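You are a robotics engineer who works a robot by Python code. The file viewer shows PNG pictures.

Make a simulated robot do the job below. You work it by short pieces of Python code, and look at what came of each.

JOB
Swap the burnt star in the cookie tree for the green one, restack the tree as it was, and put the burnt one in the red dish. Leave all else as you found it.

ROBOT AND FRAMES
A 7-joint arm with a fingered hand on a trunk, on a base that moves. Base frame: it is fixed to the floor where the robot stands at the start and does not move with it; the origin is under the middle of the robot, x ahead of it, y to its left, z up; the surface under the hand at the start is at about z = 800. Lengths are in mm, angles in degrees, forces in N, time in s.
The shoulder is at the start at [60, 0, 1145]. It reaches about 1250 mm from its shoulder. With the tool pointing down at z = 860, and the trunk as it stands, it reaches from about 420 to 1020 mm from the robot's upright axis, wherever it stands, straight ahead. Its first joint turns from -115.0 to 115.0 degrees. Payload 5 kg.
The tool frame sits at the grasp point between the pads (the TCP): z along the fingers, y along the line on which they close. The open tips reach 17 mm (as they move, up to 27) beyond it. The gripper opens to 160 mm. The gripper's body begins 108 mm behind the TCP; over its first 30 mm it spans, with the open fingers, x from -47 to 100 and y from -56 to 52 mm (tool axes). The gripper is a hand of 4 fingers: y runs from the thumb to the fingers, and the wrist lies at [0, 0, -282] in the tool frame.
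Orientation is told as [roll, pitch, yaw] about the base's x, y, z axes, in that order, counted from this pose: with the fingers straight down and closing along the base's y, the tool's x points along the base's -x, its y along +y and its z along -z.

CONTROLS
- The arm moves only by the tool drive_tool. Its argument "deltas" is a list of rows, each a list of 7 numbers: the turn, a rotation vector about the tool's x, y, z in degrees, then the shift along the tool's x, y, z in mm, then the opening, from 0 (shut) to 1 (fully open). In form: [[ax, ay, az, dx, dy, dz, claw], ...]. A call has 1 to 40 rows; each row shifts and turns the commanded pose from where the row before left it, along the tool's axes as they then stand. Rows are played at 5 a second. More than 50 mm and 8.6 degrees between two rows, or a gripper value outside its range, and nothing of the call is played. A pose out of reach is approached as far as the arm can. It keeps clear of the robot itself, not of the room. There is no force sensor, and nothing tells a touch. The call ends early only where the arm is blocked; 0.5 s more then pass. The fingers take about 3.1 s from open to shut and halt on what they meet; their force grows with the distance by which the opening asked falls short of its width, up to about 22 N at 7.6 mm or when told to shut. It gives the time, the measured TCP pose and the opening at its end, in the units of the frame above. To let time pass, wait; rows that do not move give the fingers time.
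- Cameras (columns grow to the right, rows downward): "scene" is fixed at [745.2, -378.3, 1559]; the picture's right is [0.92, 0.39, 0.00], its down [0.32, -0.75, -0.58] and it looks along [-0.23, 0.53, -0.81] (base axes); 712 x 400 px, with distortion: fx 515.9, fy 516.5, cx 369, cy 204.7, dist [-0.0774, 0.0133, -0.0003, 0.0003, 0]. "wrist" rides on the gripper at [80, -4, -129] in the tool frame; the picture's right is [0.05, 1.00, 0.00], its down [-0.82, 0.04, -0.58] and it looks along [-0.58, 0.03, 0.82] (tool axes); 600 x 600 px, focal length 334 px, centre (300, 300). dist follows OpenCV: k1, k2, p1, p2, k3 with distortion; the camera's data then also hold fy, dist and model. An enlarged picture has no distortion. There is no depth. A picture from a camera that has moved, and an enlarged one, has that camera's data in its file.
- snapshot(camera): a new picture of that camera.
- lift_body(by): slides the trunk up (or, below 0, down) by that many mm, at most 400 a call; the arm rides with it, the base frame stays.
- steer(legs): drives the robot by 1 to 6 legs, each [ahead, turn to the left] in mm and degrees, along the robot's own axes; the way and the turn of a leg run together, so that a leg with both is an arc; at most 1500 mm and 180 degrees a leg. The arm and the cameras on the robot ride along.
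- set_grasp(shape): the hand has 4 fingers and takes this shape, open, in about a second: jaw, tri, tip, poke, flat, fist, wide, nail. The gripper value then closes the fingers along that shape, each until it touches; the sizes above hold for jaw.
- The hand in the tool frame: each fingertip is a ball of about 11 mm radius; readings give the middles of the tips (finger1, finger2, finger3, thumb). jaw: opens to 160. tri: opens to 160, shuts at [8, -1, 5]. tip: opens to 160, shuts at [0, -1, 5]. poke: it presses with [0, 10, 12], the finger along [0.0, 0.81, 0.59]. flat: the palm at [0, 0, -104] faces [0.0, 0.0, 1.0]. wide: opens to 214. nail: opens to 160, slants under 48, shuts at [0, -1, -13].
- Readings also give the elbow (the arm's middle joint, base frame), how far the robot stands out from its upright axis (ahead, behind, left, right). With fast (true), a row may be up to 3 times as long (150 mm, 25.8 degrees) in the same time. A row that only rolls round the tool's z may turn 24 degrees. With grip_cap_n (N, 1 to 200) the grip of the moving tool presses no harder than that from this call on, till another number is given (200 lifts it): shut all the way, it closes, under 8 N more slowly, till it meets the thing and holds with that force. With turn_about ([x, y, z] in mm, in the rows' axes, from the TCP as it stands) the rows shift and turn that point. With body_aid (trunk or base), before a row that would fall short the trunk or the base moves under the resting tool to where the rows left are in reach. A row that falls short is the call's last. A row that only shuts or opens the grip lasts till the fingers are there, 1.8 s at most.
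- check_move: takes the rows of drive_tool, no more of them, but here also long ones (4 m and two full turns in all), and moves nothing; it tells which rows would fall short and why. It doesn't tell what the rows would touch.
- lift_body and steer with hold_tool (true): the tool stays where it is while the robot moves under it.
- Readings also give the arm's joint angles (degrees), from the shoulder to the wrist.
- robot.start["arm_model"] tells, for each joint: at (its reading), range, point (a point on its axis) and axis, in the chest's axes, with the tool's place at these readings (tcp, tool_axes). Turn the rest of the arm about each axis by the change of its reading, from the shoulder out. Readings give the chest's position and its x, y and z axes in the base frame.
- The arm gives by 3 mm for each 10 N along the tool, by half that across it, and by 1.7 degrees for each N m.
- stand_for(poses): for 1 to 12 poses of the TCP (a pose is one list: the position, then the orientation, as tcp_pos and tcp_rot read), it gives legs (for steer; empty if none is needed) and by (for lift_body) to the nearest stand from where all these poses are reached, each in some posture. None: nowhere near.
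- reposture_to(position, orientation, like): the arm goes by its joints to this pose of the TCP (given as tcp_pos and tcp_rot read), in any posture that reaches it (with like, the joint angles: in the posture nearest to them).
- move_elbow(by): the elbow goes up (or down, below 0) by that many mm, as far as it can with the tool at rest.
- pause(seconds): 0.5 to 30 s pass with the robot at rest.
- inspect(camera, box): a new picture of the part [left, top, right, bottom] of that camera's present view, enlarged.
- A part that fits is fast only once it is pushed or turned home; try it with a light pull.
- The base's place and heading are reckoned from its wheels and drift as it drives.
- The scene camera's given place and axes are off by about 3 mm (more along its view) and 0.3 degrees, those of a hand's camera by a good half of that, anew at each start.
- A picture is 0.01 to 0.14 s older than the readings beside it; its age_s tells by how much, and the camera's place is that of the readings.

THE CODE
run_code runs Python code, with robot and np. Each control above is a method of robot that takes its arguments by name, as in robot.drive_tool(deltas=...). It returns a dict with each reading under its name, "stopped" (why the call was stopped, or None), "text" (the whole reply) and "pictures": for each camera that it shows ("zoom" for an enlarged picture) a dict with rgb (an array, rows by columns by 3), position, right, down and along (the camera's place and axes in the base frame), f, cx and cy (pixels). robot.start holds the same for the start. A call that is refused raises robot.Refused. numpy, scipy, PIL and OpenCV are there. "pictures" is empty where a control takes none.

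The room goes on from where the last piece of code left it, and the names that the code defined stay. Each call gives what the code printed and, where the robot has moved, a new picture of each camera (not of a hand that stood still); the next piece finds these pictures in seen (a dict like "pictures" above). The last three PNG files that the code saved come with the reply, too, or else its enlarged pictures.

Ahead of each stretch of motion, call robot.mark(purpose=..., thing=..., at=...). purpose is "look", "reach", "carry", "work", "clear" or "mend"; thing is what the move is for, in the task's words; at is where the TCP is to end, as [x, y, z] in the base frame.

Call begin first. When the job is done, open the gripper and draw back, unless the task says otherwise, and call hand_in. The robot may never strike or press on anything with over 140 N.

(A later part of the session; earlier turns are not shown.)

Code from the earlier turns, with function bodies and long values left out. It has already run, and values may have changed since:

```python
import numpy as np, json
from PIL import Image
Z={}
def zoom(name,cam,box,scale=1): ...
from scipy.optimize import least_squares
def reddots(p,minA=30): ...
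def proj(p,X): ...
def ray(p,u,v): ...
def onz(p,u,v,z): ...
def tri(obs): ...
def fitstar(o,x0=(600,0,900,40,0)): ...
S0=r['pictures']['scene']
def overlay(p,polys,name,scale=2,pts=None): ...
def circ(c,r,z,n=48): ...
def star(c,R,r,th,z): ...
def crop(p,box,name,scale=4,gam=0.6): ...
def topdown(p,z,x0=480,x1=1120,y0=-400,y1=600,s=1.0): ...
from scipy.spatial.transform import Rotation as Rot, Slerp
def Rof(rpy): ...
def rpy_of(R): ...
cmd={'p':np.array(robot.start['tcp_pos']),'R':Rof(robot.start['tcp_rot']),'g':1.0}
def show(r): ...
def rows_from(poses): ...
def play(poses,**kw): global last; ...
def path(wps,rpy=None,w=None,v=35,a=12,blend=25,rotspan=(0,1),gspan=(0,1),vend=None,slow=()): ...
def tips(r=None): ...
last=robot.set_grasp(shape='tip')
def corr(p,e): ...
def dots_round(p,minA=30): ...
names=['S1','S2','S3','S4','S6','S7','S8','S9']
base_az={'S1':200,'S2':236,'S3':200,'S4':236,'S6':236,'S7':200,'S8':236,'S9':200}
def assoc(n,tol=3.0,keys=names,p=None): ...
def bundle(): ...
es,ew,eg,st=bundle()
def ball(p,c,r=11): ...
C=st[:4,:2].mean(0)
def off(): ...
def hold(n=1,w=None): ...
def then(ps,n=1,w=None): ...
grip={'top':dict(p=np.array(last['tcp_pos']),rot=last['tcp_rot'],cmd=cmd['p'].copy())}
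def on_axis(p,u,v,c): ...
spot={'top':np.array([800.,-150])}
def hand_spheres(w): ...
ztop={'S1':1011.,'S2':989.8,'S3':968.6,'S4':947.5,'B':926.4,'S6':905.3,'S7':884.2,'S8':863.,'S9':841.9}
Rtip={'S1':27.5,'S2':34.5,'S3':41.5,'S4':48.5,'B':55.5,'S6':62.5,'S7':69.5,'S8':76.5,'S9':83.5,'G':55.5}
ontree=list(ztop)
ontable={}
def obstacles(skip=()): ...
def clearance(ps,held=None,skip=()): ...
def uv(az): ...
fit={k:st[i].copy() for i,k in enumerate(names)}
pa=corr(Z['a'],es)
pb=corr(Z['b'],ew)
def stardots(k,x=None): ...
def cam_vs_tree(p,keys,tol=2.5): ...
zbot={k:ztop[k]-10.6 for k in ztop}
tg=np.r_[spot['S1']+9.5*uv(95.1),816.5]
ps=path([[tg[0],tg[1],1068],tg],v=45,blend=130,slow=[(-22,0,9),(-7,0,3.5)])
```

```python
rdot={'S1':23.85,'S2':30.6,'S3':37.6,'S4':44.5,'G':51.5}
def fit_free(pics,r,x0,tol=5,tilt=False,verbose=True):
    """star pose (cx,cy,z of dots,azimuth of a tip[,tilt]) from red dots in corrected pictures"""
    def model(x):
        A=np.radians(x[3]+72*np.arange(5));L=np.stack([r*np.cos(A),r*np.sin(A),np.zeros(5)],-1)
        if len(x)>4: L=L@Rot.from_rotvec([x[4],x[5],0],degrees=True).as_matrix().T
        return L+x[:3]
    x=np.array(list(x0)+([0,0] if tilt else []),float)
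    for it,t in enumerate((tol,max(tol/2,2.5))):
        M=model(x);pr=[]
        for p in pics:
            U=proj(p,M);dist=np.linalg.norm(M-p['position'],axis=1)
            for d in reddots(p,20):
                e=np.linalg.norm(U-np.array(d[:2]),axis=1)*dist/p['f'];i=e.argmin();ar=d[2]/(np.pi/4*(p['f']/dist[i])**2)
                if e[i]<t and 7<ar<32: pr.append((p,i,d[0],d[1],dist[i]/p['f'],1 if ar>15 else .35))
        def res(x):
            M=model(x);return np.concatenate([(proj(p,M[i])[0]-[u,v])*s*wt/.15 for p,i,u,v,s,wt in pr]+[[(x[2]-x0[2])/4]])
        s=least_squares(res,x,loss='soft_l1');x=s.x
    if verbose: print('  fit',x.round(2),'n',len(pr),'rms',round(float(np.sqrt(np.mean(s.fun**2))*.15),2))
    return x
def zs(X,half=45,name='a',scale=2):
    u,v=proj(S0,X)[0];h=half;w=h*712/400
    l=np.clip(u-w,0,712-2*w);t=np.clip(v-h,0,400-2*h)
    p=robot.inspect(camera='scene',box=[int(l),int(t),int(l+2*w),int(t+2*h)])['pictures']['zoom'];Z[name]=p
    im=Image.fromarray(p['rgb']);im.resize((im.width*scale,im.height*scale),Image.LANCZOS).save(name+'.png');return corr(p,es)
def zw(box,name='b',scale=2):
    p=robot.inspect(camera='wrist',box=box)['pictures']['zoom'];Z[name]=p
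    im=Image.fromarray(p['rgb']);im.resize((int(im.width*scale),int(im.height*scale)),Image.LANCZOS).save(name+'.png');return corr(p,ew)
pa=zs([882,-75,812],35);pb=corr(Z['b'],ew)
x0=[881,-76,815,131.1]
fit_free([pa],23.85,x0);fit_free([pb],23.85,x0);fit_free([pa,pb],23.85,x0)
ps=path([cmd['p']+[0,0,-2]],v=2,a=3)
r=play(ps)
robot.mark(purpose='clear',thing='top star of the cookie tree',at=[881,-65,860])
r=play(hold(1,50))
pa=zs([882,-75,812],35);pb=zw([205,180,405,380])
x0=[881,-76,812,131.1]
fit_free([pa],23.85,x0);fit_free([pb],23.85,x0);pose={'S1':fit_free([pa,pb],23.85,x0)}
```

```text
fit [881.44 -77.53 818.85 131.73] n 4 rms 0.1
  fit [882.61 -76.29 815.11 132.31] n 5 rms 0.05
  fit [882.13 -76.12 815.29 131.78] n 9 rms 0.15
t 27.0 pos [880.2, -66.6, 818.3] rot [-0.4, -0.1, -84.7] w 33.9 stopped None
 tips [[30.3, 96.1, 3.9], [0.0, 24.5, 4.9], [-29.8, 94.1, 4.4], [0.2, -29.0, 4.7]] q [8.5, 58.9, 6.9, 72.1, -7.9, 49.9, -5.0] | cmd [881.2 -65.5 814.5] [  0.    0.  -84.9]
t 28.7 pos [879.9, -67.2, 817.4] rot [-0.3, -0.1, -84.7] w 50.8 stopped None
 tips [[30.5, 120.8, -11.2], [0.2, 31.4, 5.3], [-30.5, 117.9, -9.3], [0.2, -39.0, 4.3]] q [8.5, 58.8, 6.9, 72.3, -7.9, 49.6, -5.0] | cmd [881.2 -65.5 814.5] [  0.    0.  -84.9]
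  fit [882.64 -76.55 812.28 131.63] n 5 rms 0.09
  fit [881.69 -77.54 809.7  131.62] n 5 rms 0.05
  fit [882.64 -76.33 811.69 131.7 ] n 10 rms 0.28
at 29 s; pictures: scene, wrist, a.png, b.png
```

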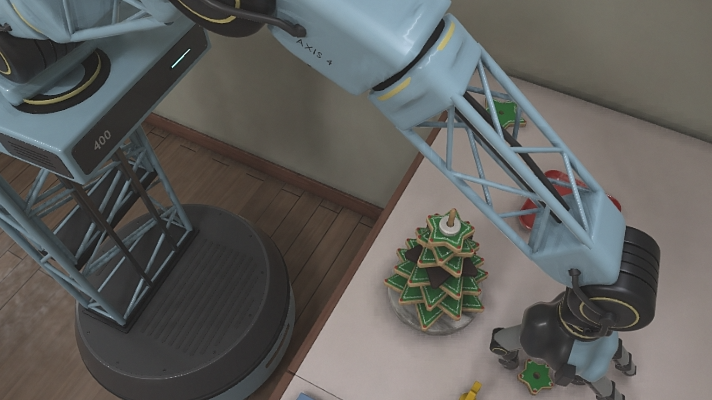

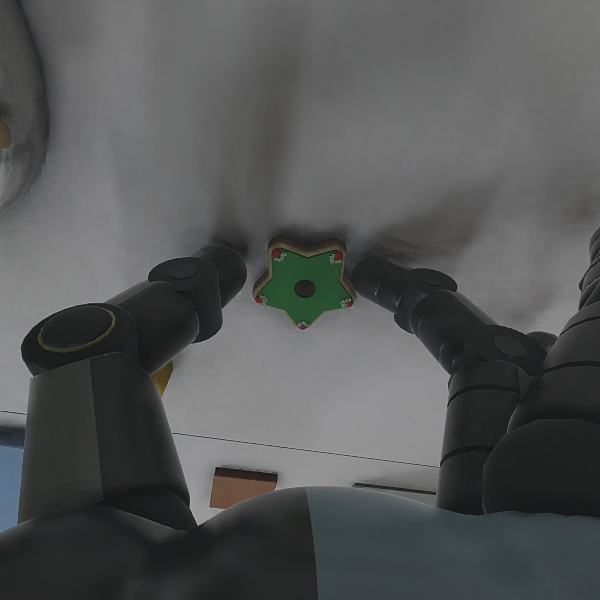

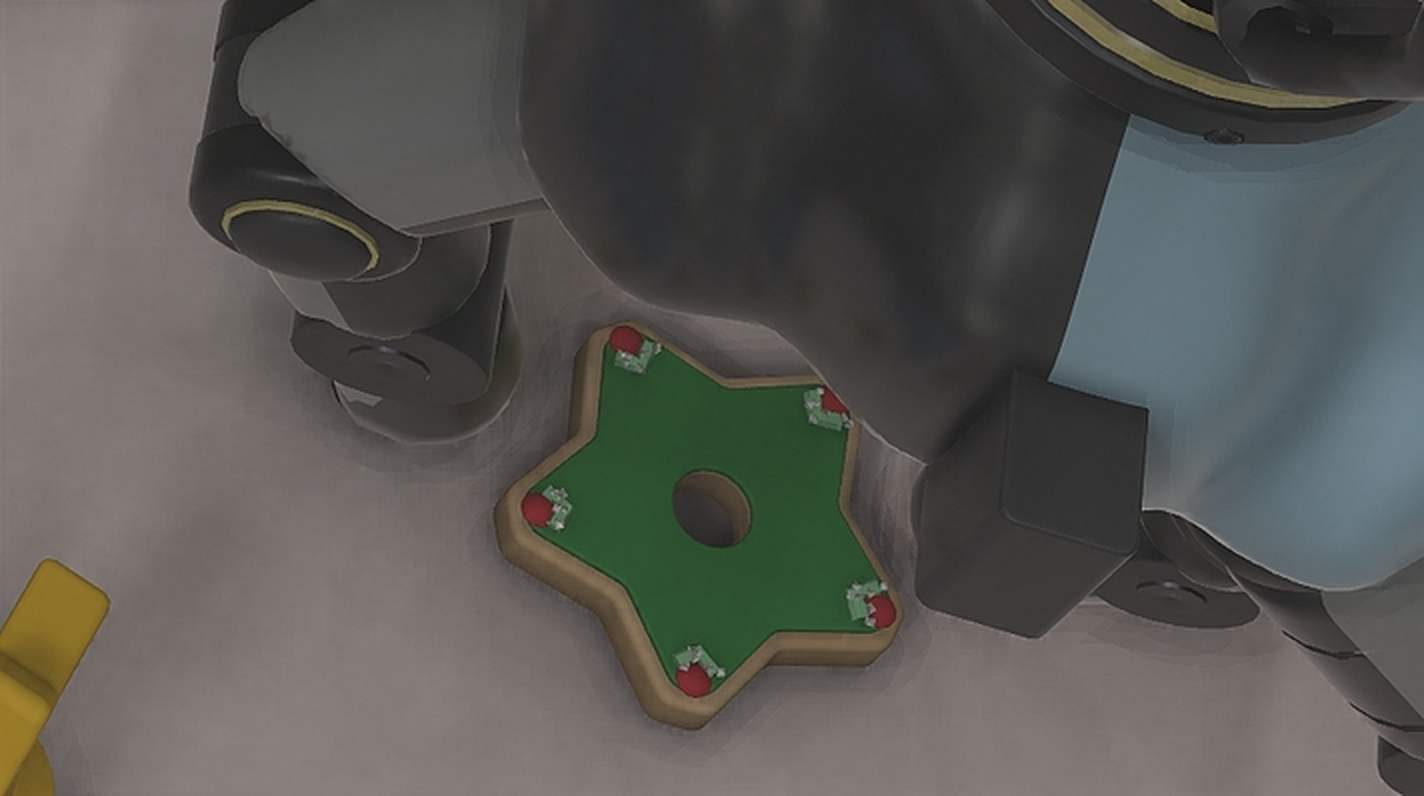

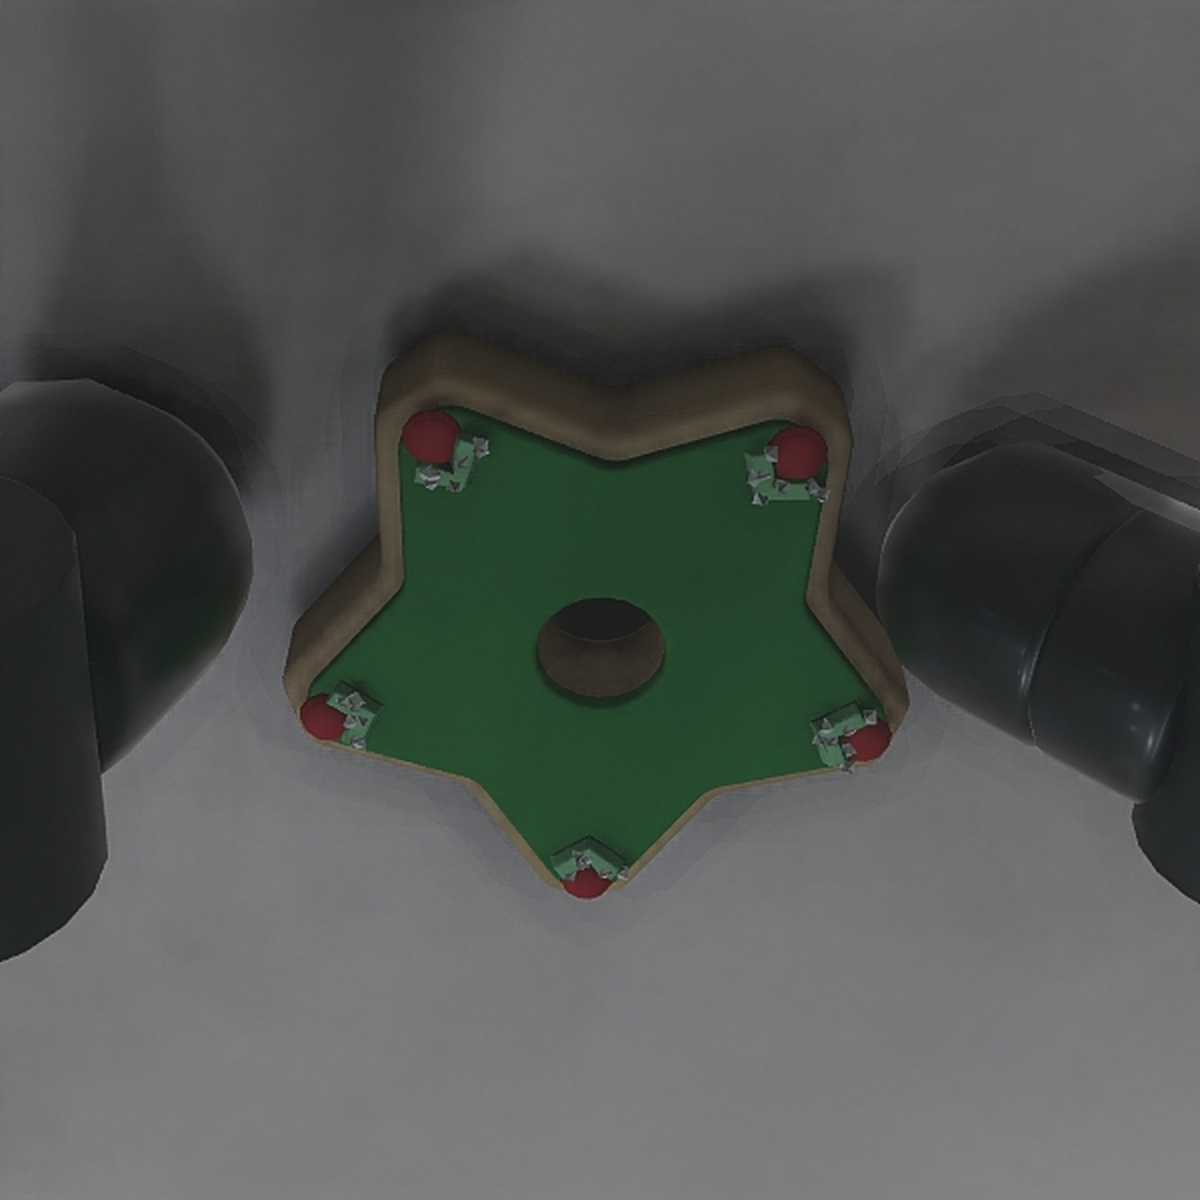

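```python
ontable['S1']=(pose['S1'][:2],27.5,814)
rn={'S1':19,'S2':21.5,'S3':25,'S4':28,'B':31.5,'G':31.5}
def xoff(k): return (rn[k]+11.5/np.sin(np.radians(66)))*np.cos(np.radians(72))
def wid(k): return 2*(rn[k]+11.5/np.sin(np.radians(66)))*np.sin(np.radians(72))-23
print({k:(round(xoff(k),1),round(wid(k),1)) for k in rn})
tg=np.r_[C+xoff('S2')*uv(275.1),ztop['S2']+25]
robot.mark(purpose='reach',thing='second star with its spacer',at=[tg[0],tg[1],996])
p0=cmd['p']
ps=path([[p0[0],p0[1],1062],[tg[0],tg[1],1062],tg],w=58,v=45,blend=[120,30],gspan=(0.3,0.8),slow=[(0,8,6)])
print(len(ps),clearance(ps))
r=play(ps)
pa=zs([700,0,995],35);pb=zw([205,155,405,355])
print(cam_vs_tree(pb,names[1:]))
```

```text
{'S1': (np.float64(9.8), np.float64(37.1)), 'S2': (np.float64(10.5), np.float64(41.8)), 'S3': (np.float64(11.6), np.float64(48.5)), 'S4': (np.float64(12.5), np.float64(54.2)), 'B': (np.float64(13.6), np.float64(60.9)), 'G': (np.float64(13.6), np.float64(60.9))}
15 {'rod': (24, 11), 'S2': (7, 14), 'S3': (26, 14), 'S8': (33, 0), 'S9': (32, 0), 'sp1': (17, 14), 'top': (37, 0), 'S1': (-2, 0)}
t 32.1 pos [702.4, -12.4, 1014.1] rot [-0.2, -0.1, -84.7] w 57.4 stopped None
 tips [[29.8, 125.4, -15.3], [-0.4, 38.9, 6.5], [-30.4, 123.2, -14.6], [0.0, -40.7, 3.7]] q [8.4, 27.7, 9.4, 104.0, -5.9, 49.0, -1.4] | cmd [ 701.5  -11.3 1014.8] [  0.    0.  -84.9]
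(array([0.87, 0.75, 0.04]), 14, 0.08)
at 32 s; pictures: scene, wrist, a.png, b.png
```

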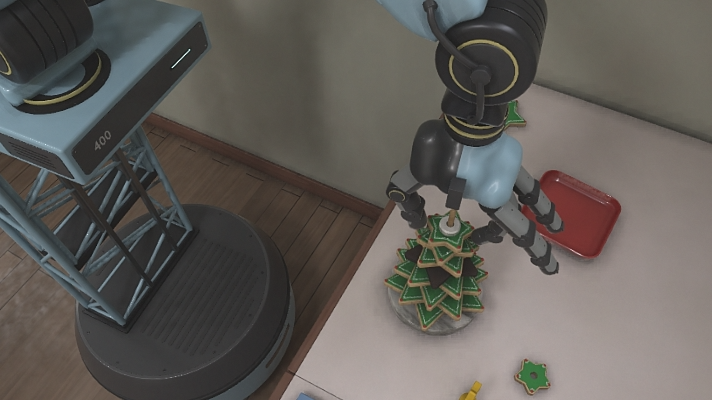

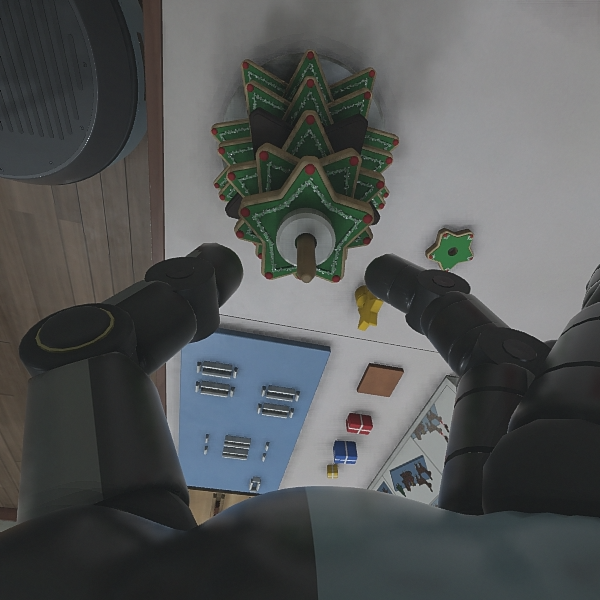

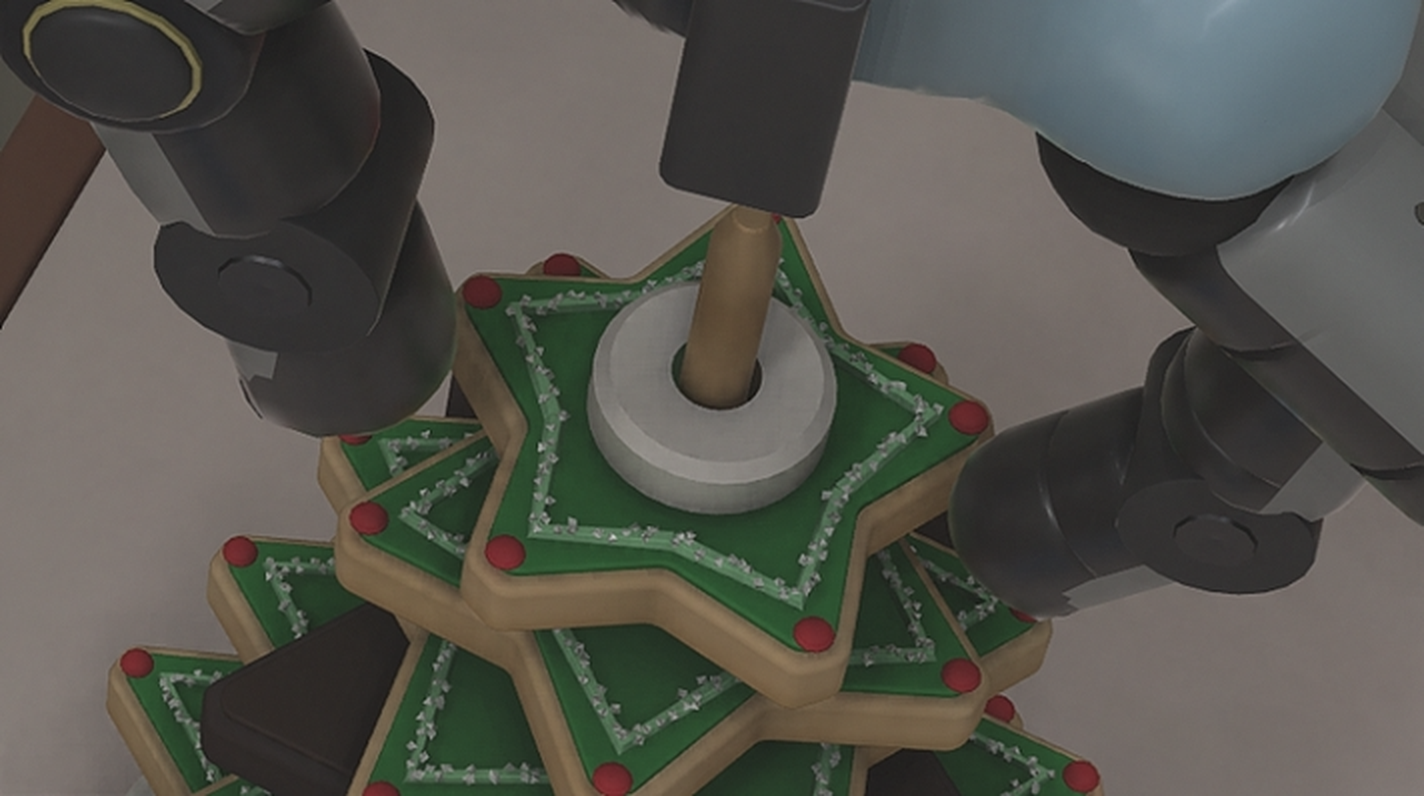

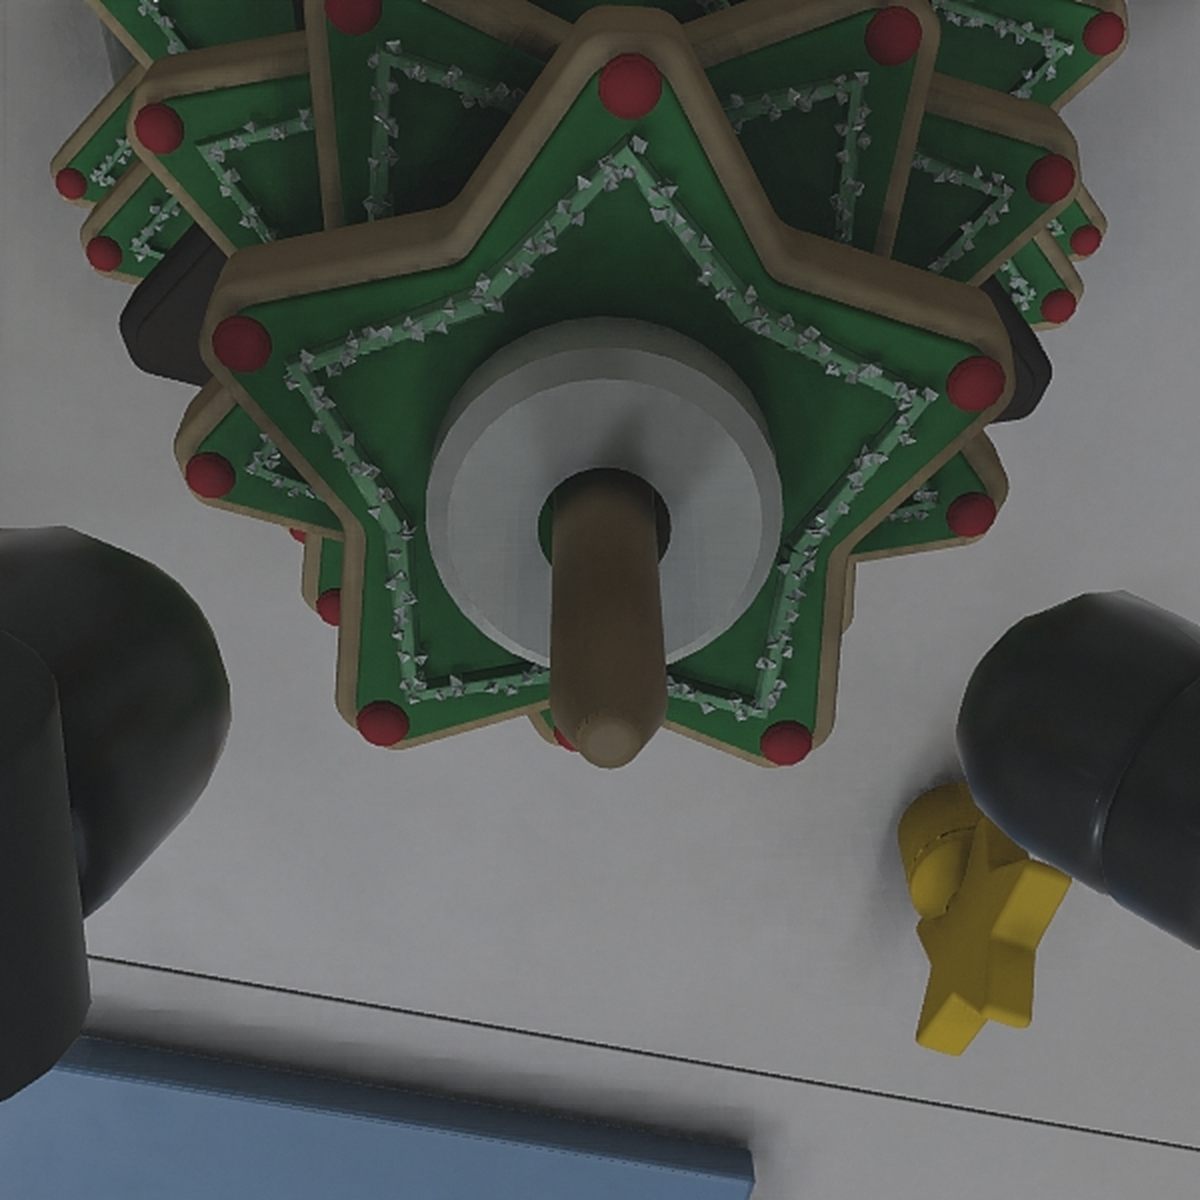

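```python
tg=cmd['p']+[-0.5,1.4,0];tg[2]=zbot['S2']+17.5
ps=path([tg],w=52,v=10,a=6)
r=play(then(ps,1,30),grip_cap_n=10)
grip['S2']=dict(p=np.array(last['tcp_pos']),rot=last['tcp_rot'],cmd=cmd['p'].copy())
pb=zw([195,140,415,360],'a');print(cam_vs_tree(pb,names[2:]))
def intool(x,p=None):
    R=Rof(last['tcp_rot']);c=R.T@(x[:3]-np.array(last['tcp_pos']));return c.round(2)
x=fit_free([pb],rdot['S2'],[C[0],C[1],990.5,23.1],tilt=True);print('in tool',intool(x))
robot.mark(purpose='carry',thing='second star with its spacer',at=[905,0,819])
ps=path([[cmd['p'][0],cmd['p'][1],1060]],v=10,a=5)
r=play(ps)
pb=zw([195,140,415,360]);pa=zs([700,0,1030],35,'c')
x=fit_free([pb],rdot['S2'],[x[0],x[1],x[2]+last['tcp_pos'][2]-grip['S2']['p'][2],23.1],tilt=True);print('in tool',intool(x))
```

```text
t 34.5 pos [699.9, -11.8, 995.5] rot [-0.2, -0.1, -84.7] w 39.3 stopped None
 tips [[30.5, 111.3, -3.1], [0.1, 29.5, 5.8], [-30.9, 109.9, -2.5], [-0.1, -31.8, 4.2]] q [8.2, 28.9, 9.2, 104.8, -6.2, 47.0, -1.1] | cmd [701.   -9.9 996.7] [  0.    0.  -84.9]
(array([-0.43,  0.2 ,  0.22]), 8, 0.16)
  fit [699.25  -0.92 990.44  22.66  -1.19  -0.6 ] n 5 rms 0.04
in tool [10.9   0.38  5.04]
t 36.5 pos [702.1, -10.4, 1058.7] rot [-0.2, -0.1, -84.6] w 38.8 stopped None
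 tips [[30.1, 94.0, 5.0], [0.1, 29.5, 5.8], [-30.0, 94.7, 4.6], [-0.1, -31.8, 4.2]] q [8.4, 24.8, 9.7, 102.2, -5.1, 53.6, -1.9] | cmd [ 701.    -9.9 1060. ] [  0.    0.  -84.9]
  fit [ 701.47   -0.4  1054.27   22.66   -1.9    -0.62] n 5 rms 0.02
in tool [10.02  0.33  4.41]
at 36 s; pictures: scene, wrist, a.png, b.png, c.png
```

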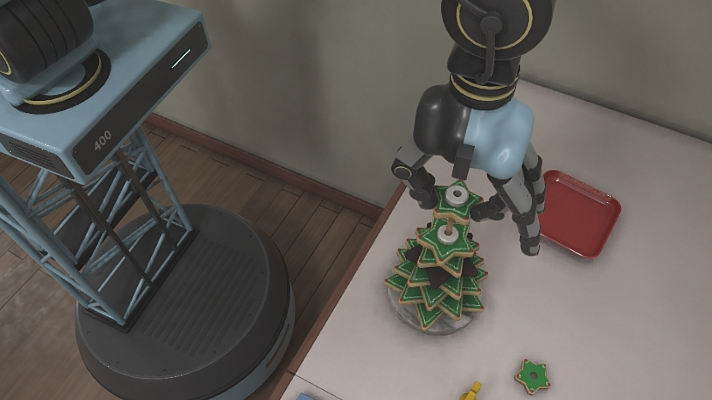

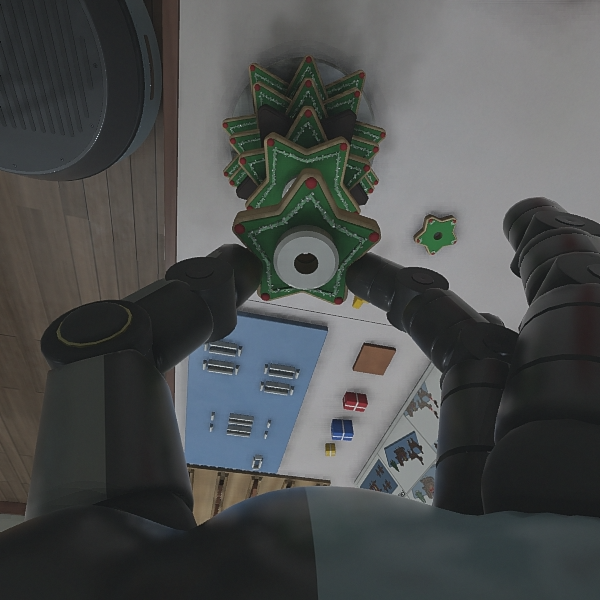

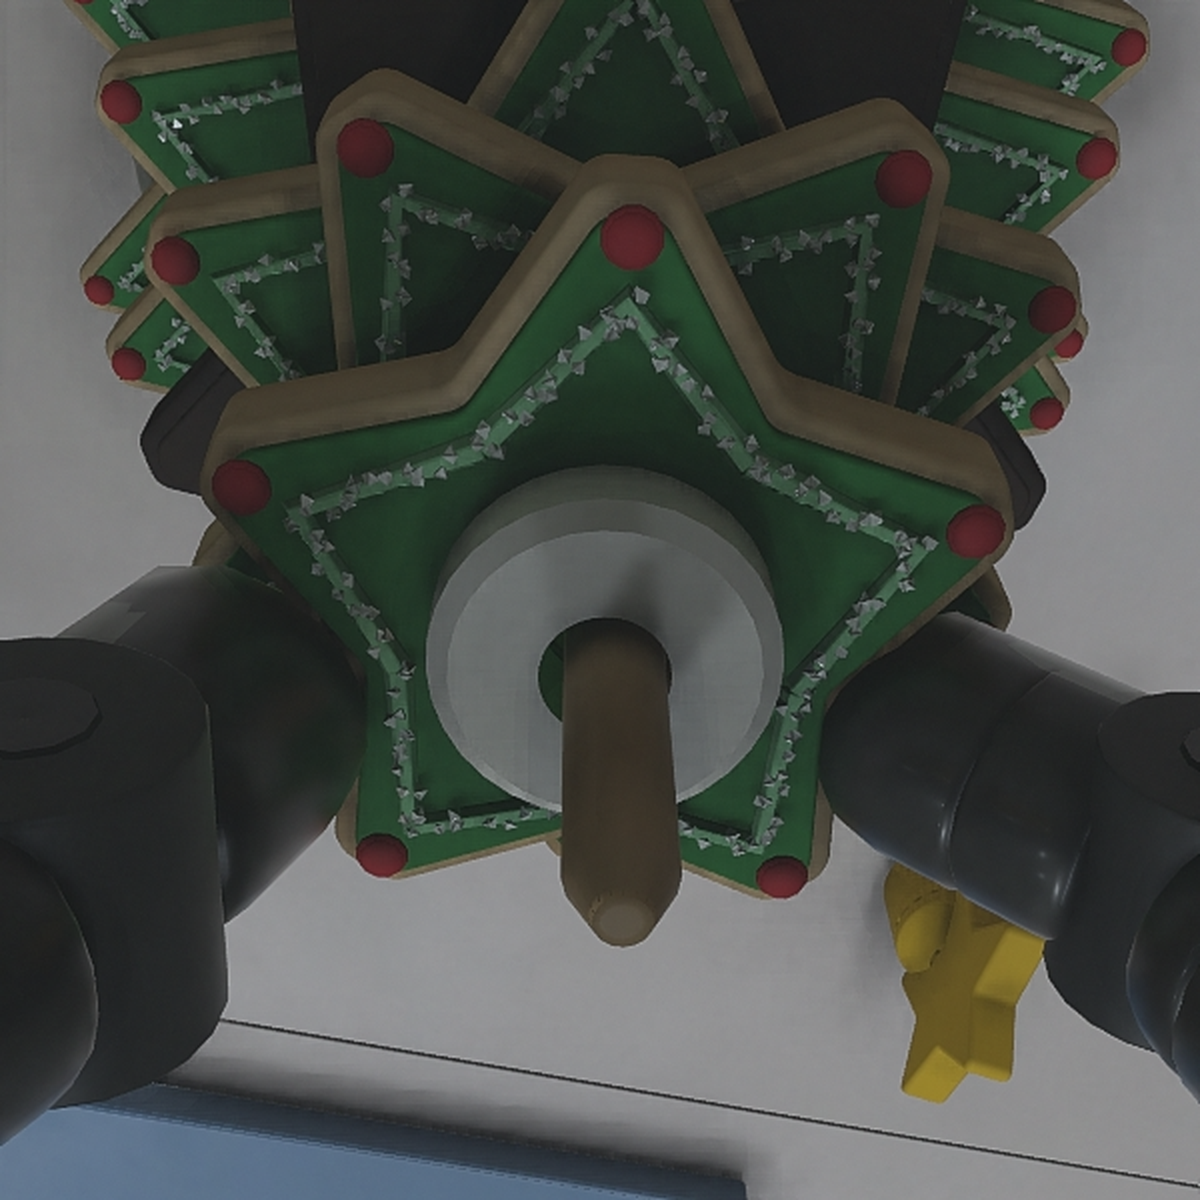

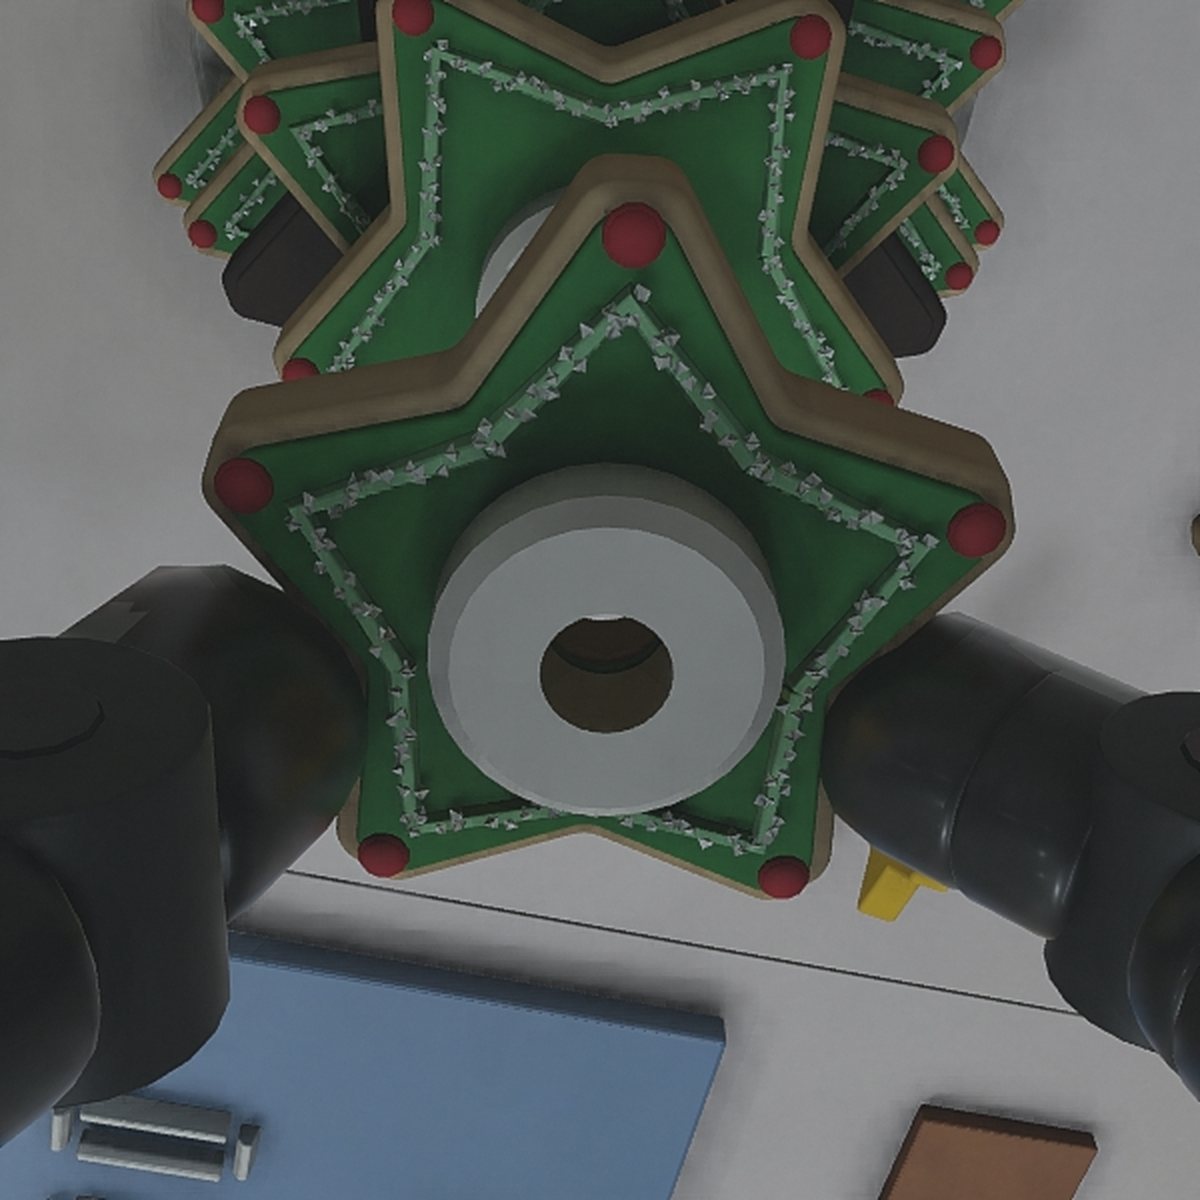

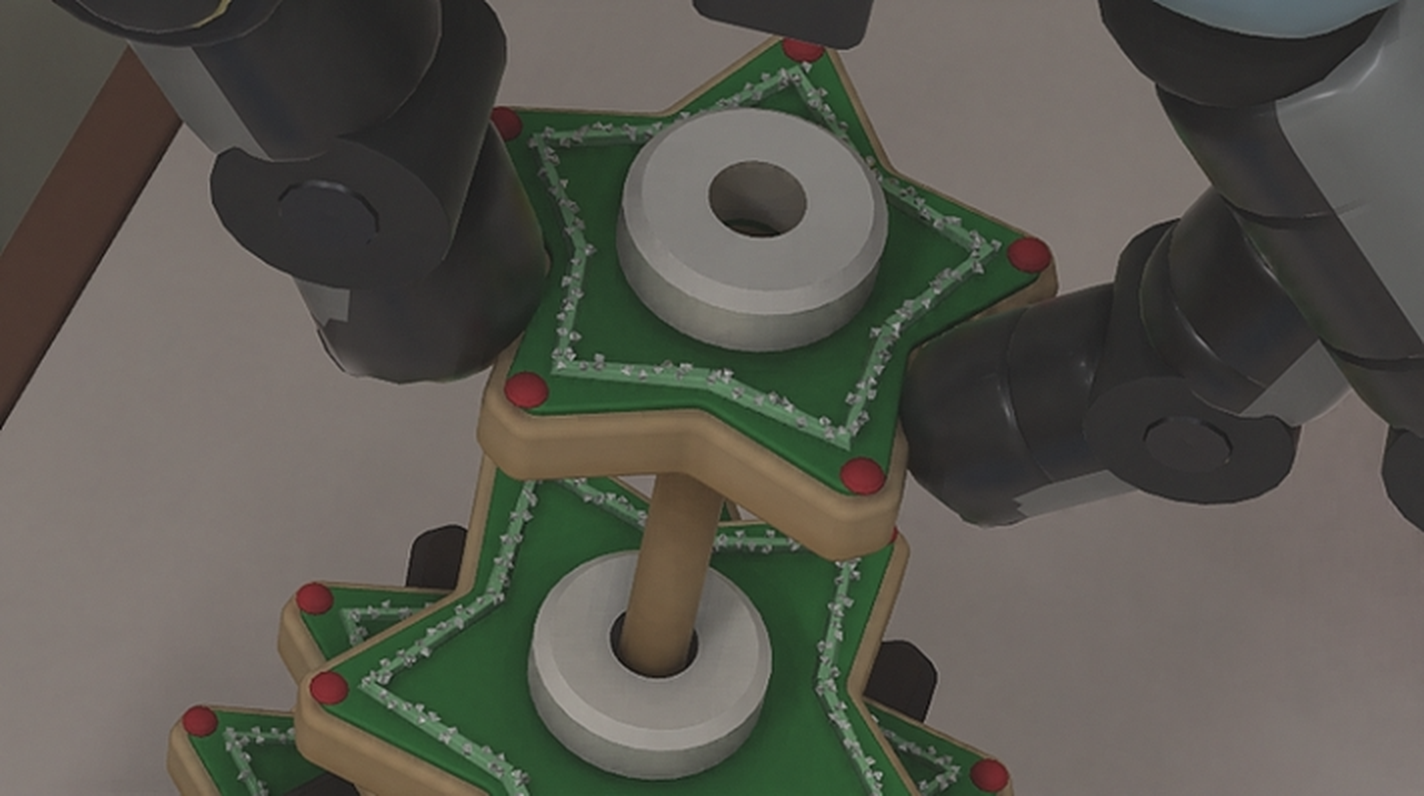

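```python
ontree.remove('S2');ontree.remove('sp1');ztop['sp']=ztop['S3']+7.6;Rtip['sp']=14;ontree.append('sp')
def hand_spheres(w):
    h=w/2
    return np.array([[0,-(h+13),4,13],[0,-min(h+28,92),-18,16],[0,-min(h+50,88),-50,18],[0,-65,-100,20],
      [0,h+10,6,11],[0,min(h+30,90),-3,13],[0,min(h+55,88),-35,15],[0,60,-90,15],
      [30,123,-13,12],[-30,123,-13,12],[30,95,-45,14],[-30,95,-45,14],[30,65,-85,14],[-30,65,-85,14],
      [30,105,1,12],[-30,105,1,12],[30,92,5,12],[-30,92,5,12],[0,0,-170,62],[88,-4,-135,28]],float)
spot['S2']=np.array([905.,3]);tg=np.r_[spot['S2']+xoff('S2')*uv(275.1),818.6]
ps=path([[tg[0],tg[1],1060],tg],v=42,blend=130,slow=[(-22,0,9),(-6,0,3.5)])
print(len(ps),clearance(ps,held=([10.5,0,16],35,39)))
r=play(ps)
pb=zw([195,140,415,360],'a');x=fit_free([pb],rdot['S2'],[*spot['S2'],814,23.1],tilt=True);print('in tool',intool(x))
robot.mark(purpose='clear',thing='second star with its spacer',at=[tg[0],tg[1],860])
r=play(hold(1,56))
pb=zw([195,140,415,360]);pa=zs([*spot['S2'],812],35,'c')
x=fit_free([pb],rdot['S2'],[*spot['S2'],811.5,23.1],tilt=True);print('in tool',intool(x))
pose['S2']=fit_free([pa,pb],rdot['S2'],[*spot['S2'],811.5,23.1])
```

```text
16 {'rod': (12, 0), 'S1': (20, 15)}
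t 39.9 pos [906.4, -8.1, 819.0] rot [-0.3, -0.1, -84.6] w 38.7 stopped None
 tips [[30.1, 94.0, 5.0], [0.1, 29.5, 5.8], [-30.0, 94.7, 4.6], [-0.1, -31.8, 4.2]] q [4.7, 61.1, 7.7, 67.1, -8.6, 52.5, -0.9] | cmd [905.9  -7.5 818.6] [  0.    0.  -84.9]
  fit [904.9    1.44 812.89  22.61  -2.04  -0.79] n 5 rms 0.06
in tool [ 9.65 -0.56  6.1 ]
t 41.6 pos [904.9, -9.2, 817.1] rot [-0.3, -0.1, -84.6] w 50.9 stopped None
 tips [[30.1, 117.6, -9.3], [0.3, 31.1, 5.0], [-30.3, 118.6, -10.2], [0.2, -36.7, 2.6]] q [4.7, 61.1, 7.7, 67.3, -8.6, 52.3, -0.9] | cmd [905.9  -7.5 818.6] [  0.    0.  -84.9]
  fit [902.85   1.12 810.58  21.62  -0.16  -0.01] n 5 rms 0.02
in tool [10.48 -1.03  6.51]
  fit [902.84   1.53 811.48  21.75] n 7 rms 0.12
at 42 s; pictures: scene, wrist, a.png, b.png, c.png
```

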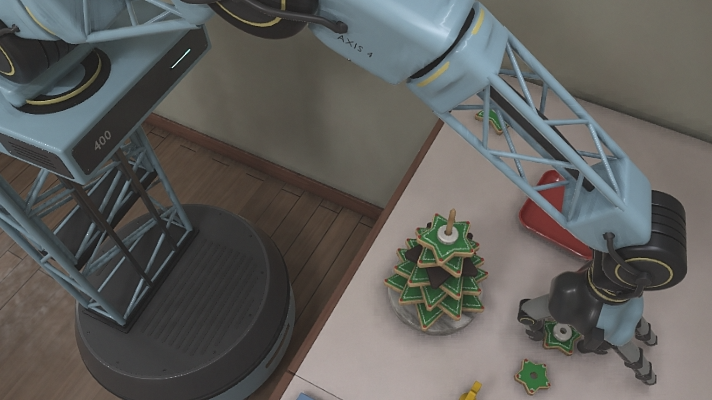

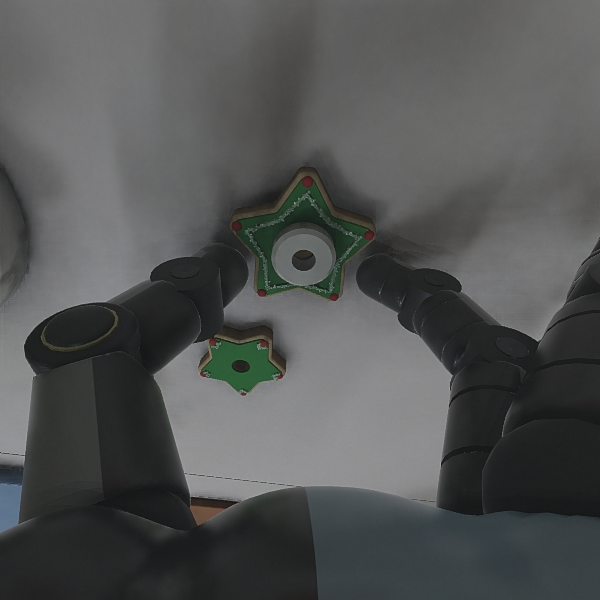

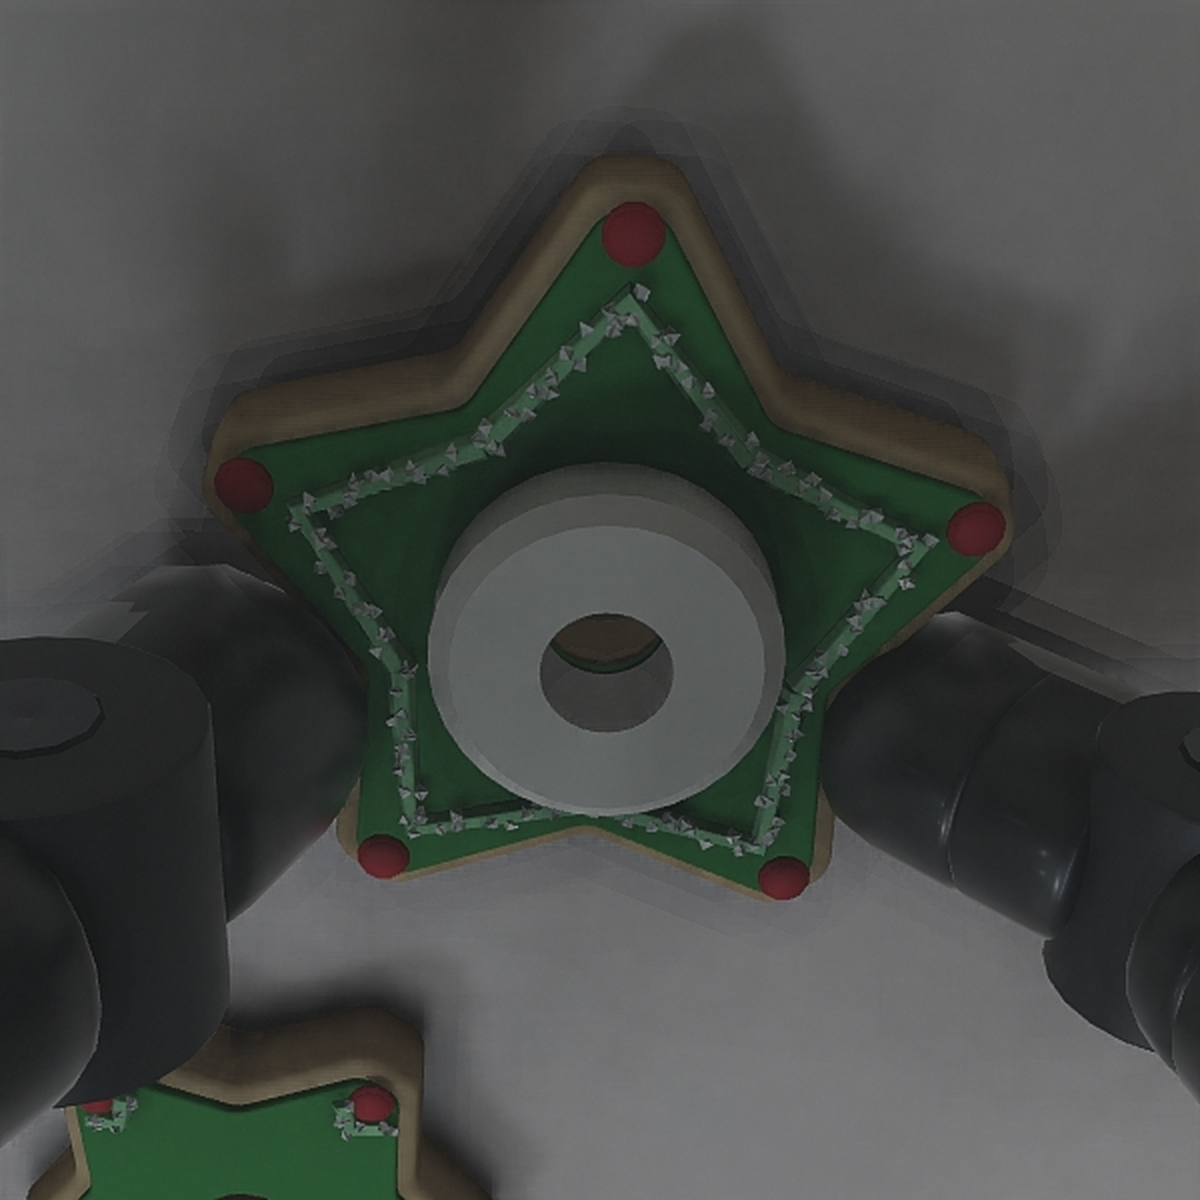

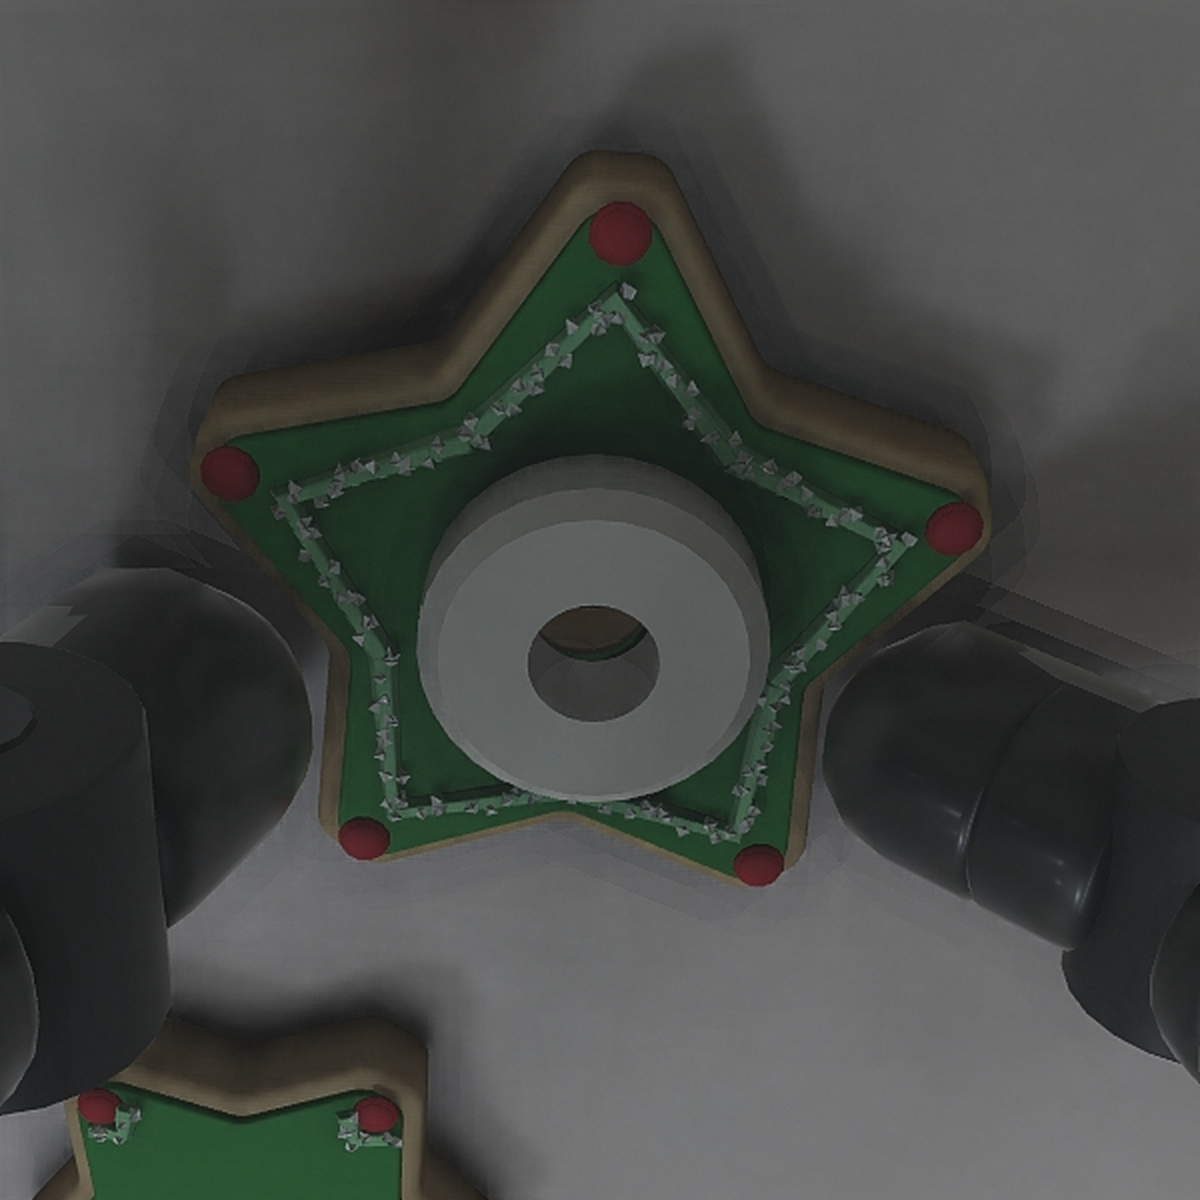

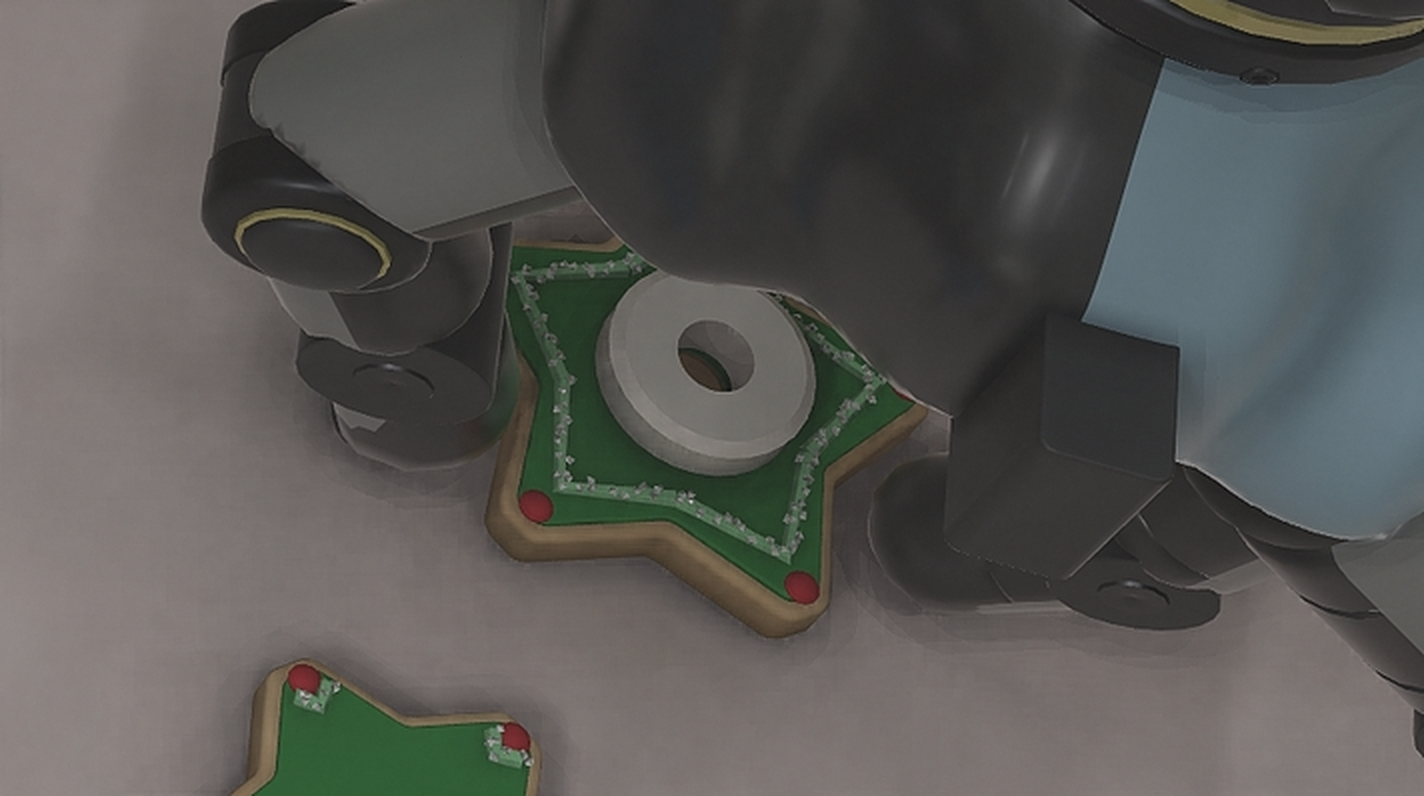

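```python
rr=robot.snapshot(camera='wrist');print(rr.keys());show(rr) if 'tcp_pos' in rr else None
pw=robot.start['pictures']['wrist'];Rs=Rof(robot.start['tcp_rot'])
M0=np.stack([pw['right'],pw['down'],pw['along']],1);U,_,Vt=np.linalg.svd(M0);M0=U@Vt
camR=Rs.T@M0;camP=Rs.T@(pw['position']-np.array(robot.start['tcp_pos']));print(camP,camR.round(3))
def tcp_of(name):
    p=Z[name];M=np.stack([p['right'],p['down'],p['along']],1);U,_,Vt=np.linalg.svd(M);R=(U@Vt)@camR.T
    return p['position']-R@camP,R
def intool(x,name='b'):
    t,R=tcp_of(name);return (R.T@(x[:3]-t)).round(2)
for n in 'ab': t,R=tcp_of(n);print(t.round(1),rpy_of(R).round(2))
print(intool(np.array([904.9,1.44,812.89]),'a'),intool(np.array([902.85,1.12,810.58]),'b'))
ontable['S2']=(pose['S2'][:2],34.5,821)
def to_tree_hover(k,n_az,thing,yaw=-84.9):
    tg=np.r_[C+xoff(k)*uv(n_az),ztop[k]+25]
    robot.mark(purpose='reach',thing=thing,at=[tg[0],tg[1],zbot[k]+17])
    p0=cmd['p']
    ps=path([[p0[0],p0[1],1060],[tg[0],tg[1],1060],tg],rpy=[0,0,yaw],w=wid(k)+17,v=45,blend=[120,35],gspan=(0.3,0.8),slow=[(0,8,6)],rotspan=(0.15,0.75))
    return ps,tg
ps,tg=to_tree_hover('S3',95.1,'third star with its spacer')
cl=clearance(ps);print(len(ps),cl)
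r=play(ps)
pb=zw([185,145,425,385]);d,n,e=cam_vs_tree(pb,names[2:]);t,R=tcp_of('b');print(d,n,e,'true tcp',(t-d).round(1),'want',tg.round(1))
```

```text
dict_keys(['stopped', 'text', 'taken', 'pictures'])
[  79.9          -5.1542097  -127.71876966] [[ 0.052 -0.816 -0.575]
 [ 0.999  0.044  0.028]
 [ 0.002 -0.576  0.818]]
[907.7  -9.3 818.9] [  0.03  -0.17 -84.73]
[907.1  -9.1 818.5] [ -0.09  -0.15 -84.69]
[10.93 -1.77  6.  ] [10.61 -3.23  7.88]
15 {'rod': (12, 10), 'S3': (5, 14), 'S4': (26, 14), 'S8': (34, 0), 'S9': (35, 0), 'sp': (20, 14), 'S1': (27, 0), 'S2': (-8, 0)}
t 45.4 pos [700.2, 9.4, 991.5] rot [-0.3, -0.1, -84.6] w 64.6 stopped None
 tips [[30.0, 123.8, -12.9], [0.0, 42.7, 5.8], [-29.9, 123.9, -15.0], [-0.1, -45.9, 4.1]] q [6.6, 29.1, 9.7, 105.1, -6.6, 46.6, 1.1] | cmd [699.5  10.8 993.6] [  0.    0.  -84.9]
[-0.09 -1.63 -0.33] 17 0.12 true tcp [701.7  10.1 992.9] want [699.5  10.8 993.6]
at 45 s; pictures: scene, wrist, b.png
```

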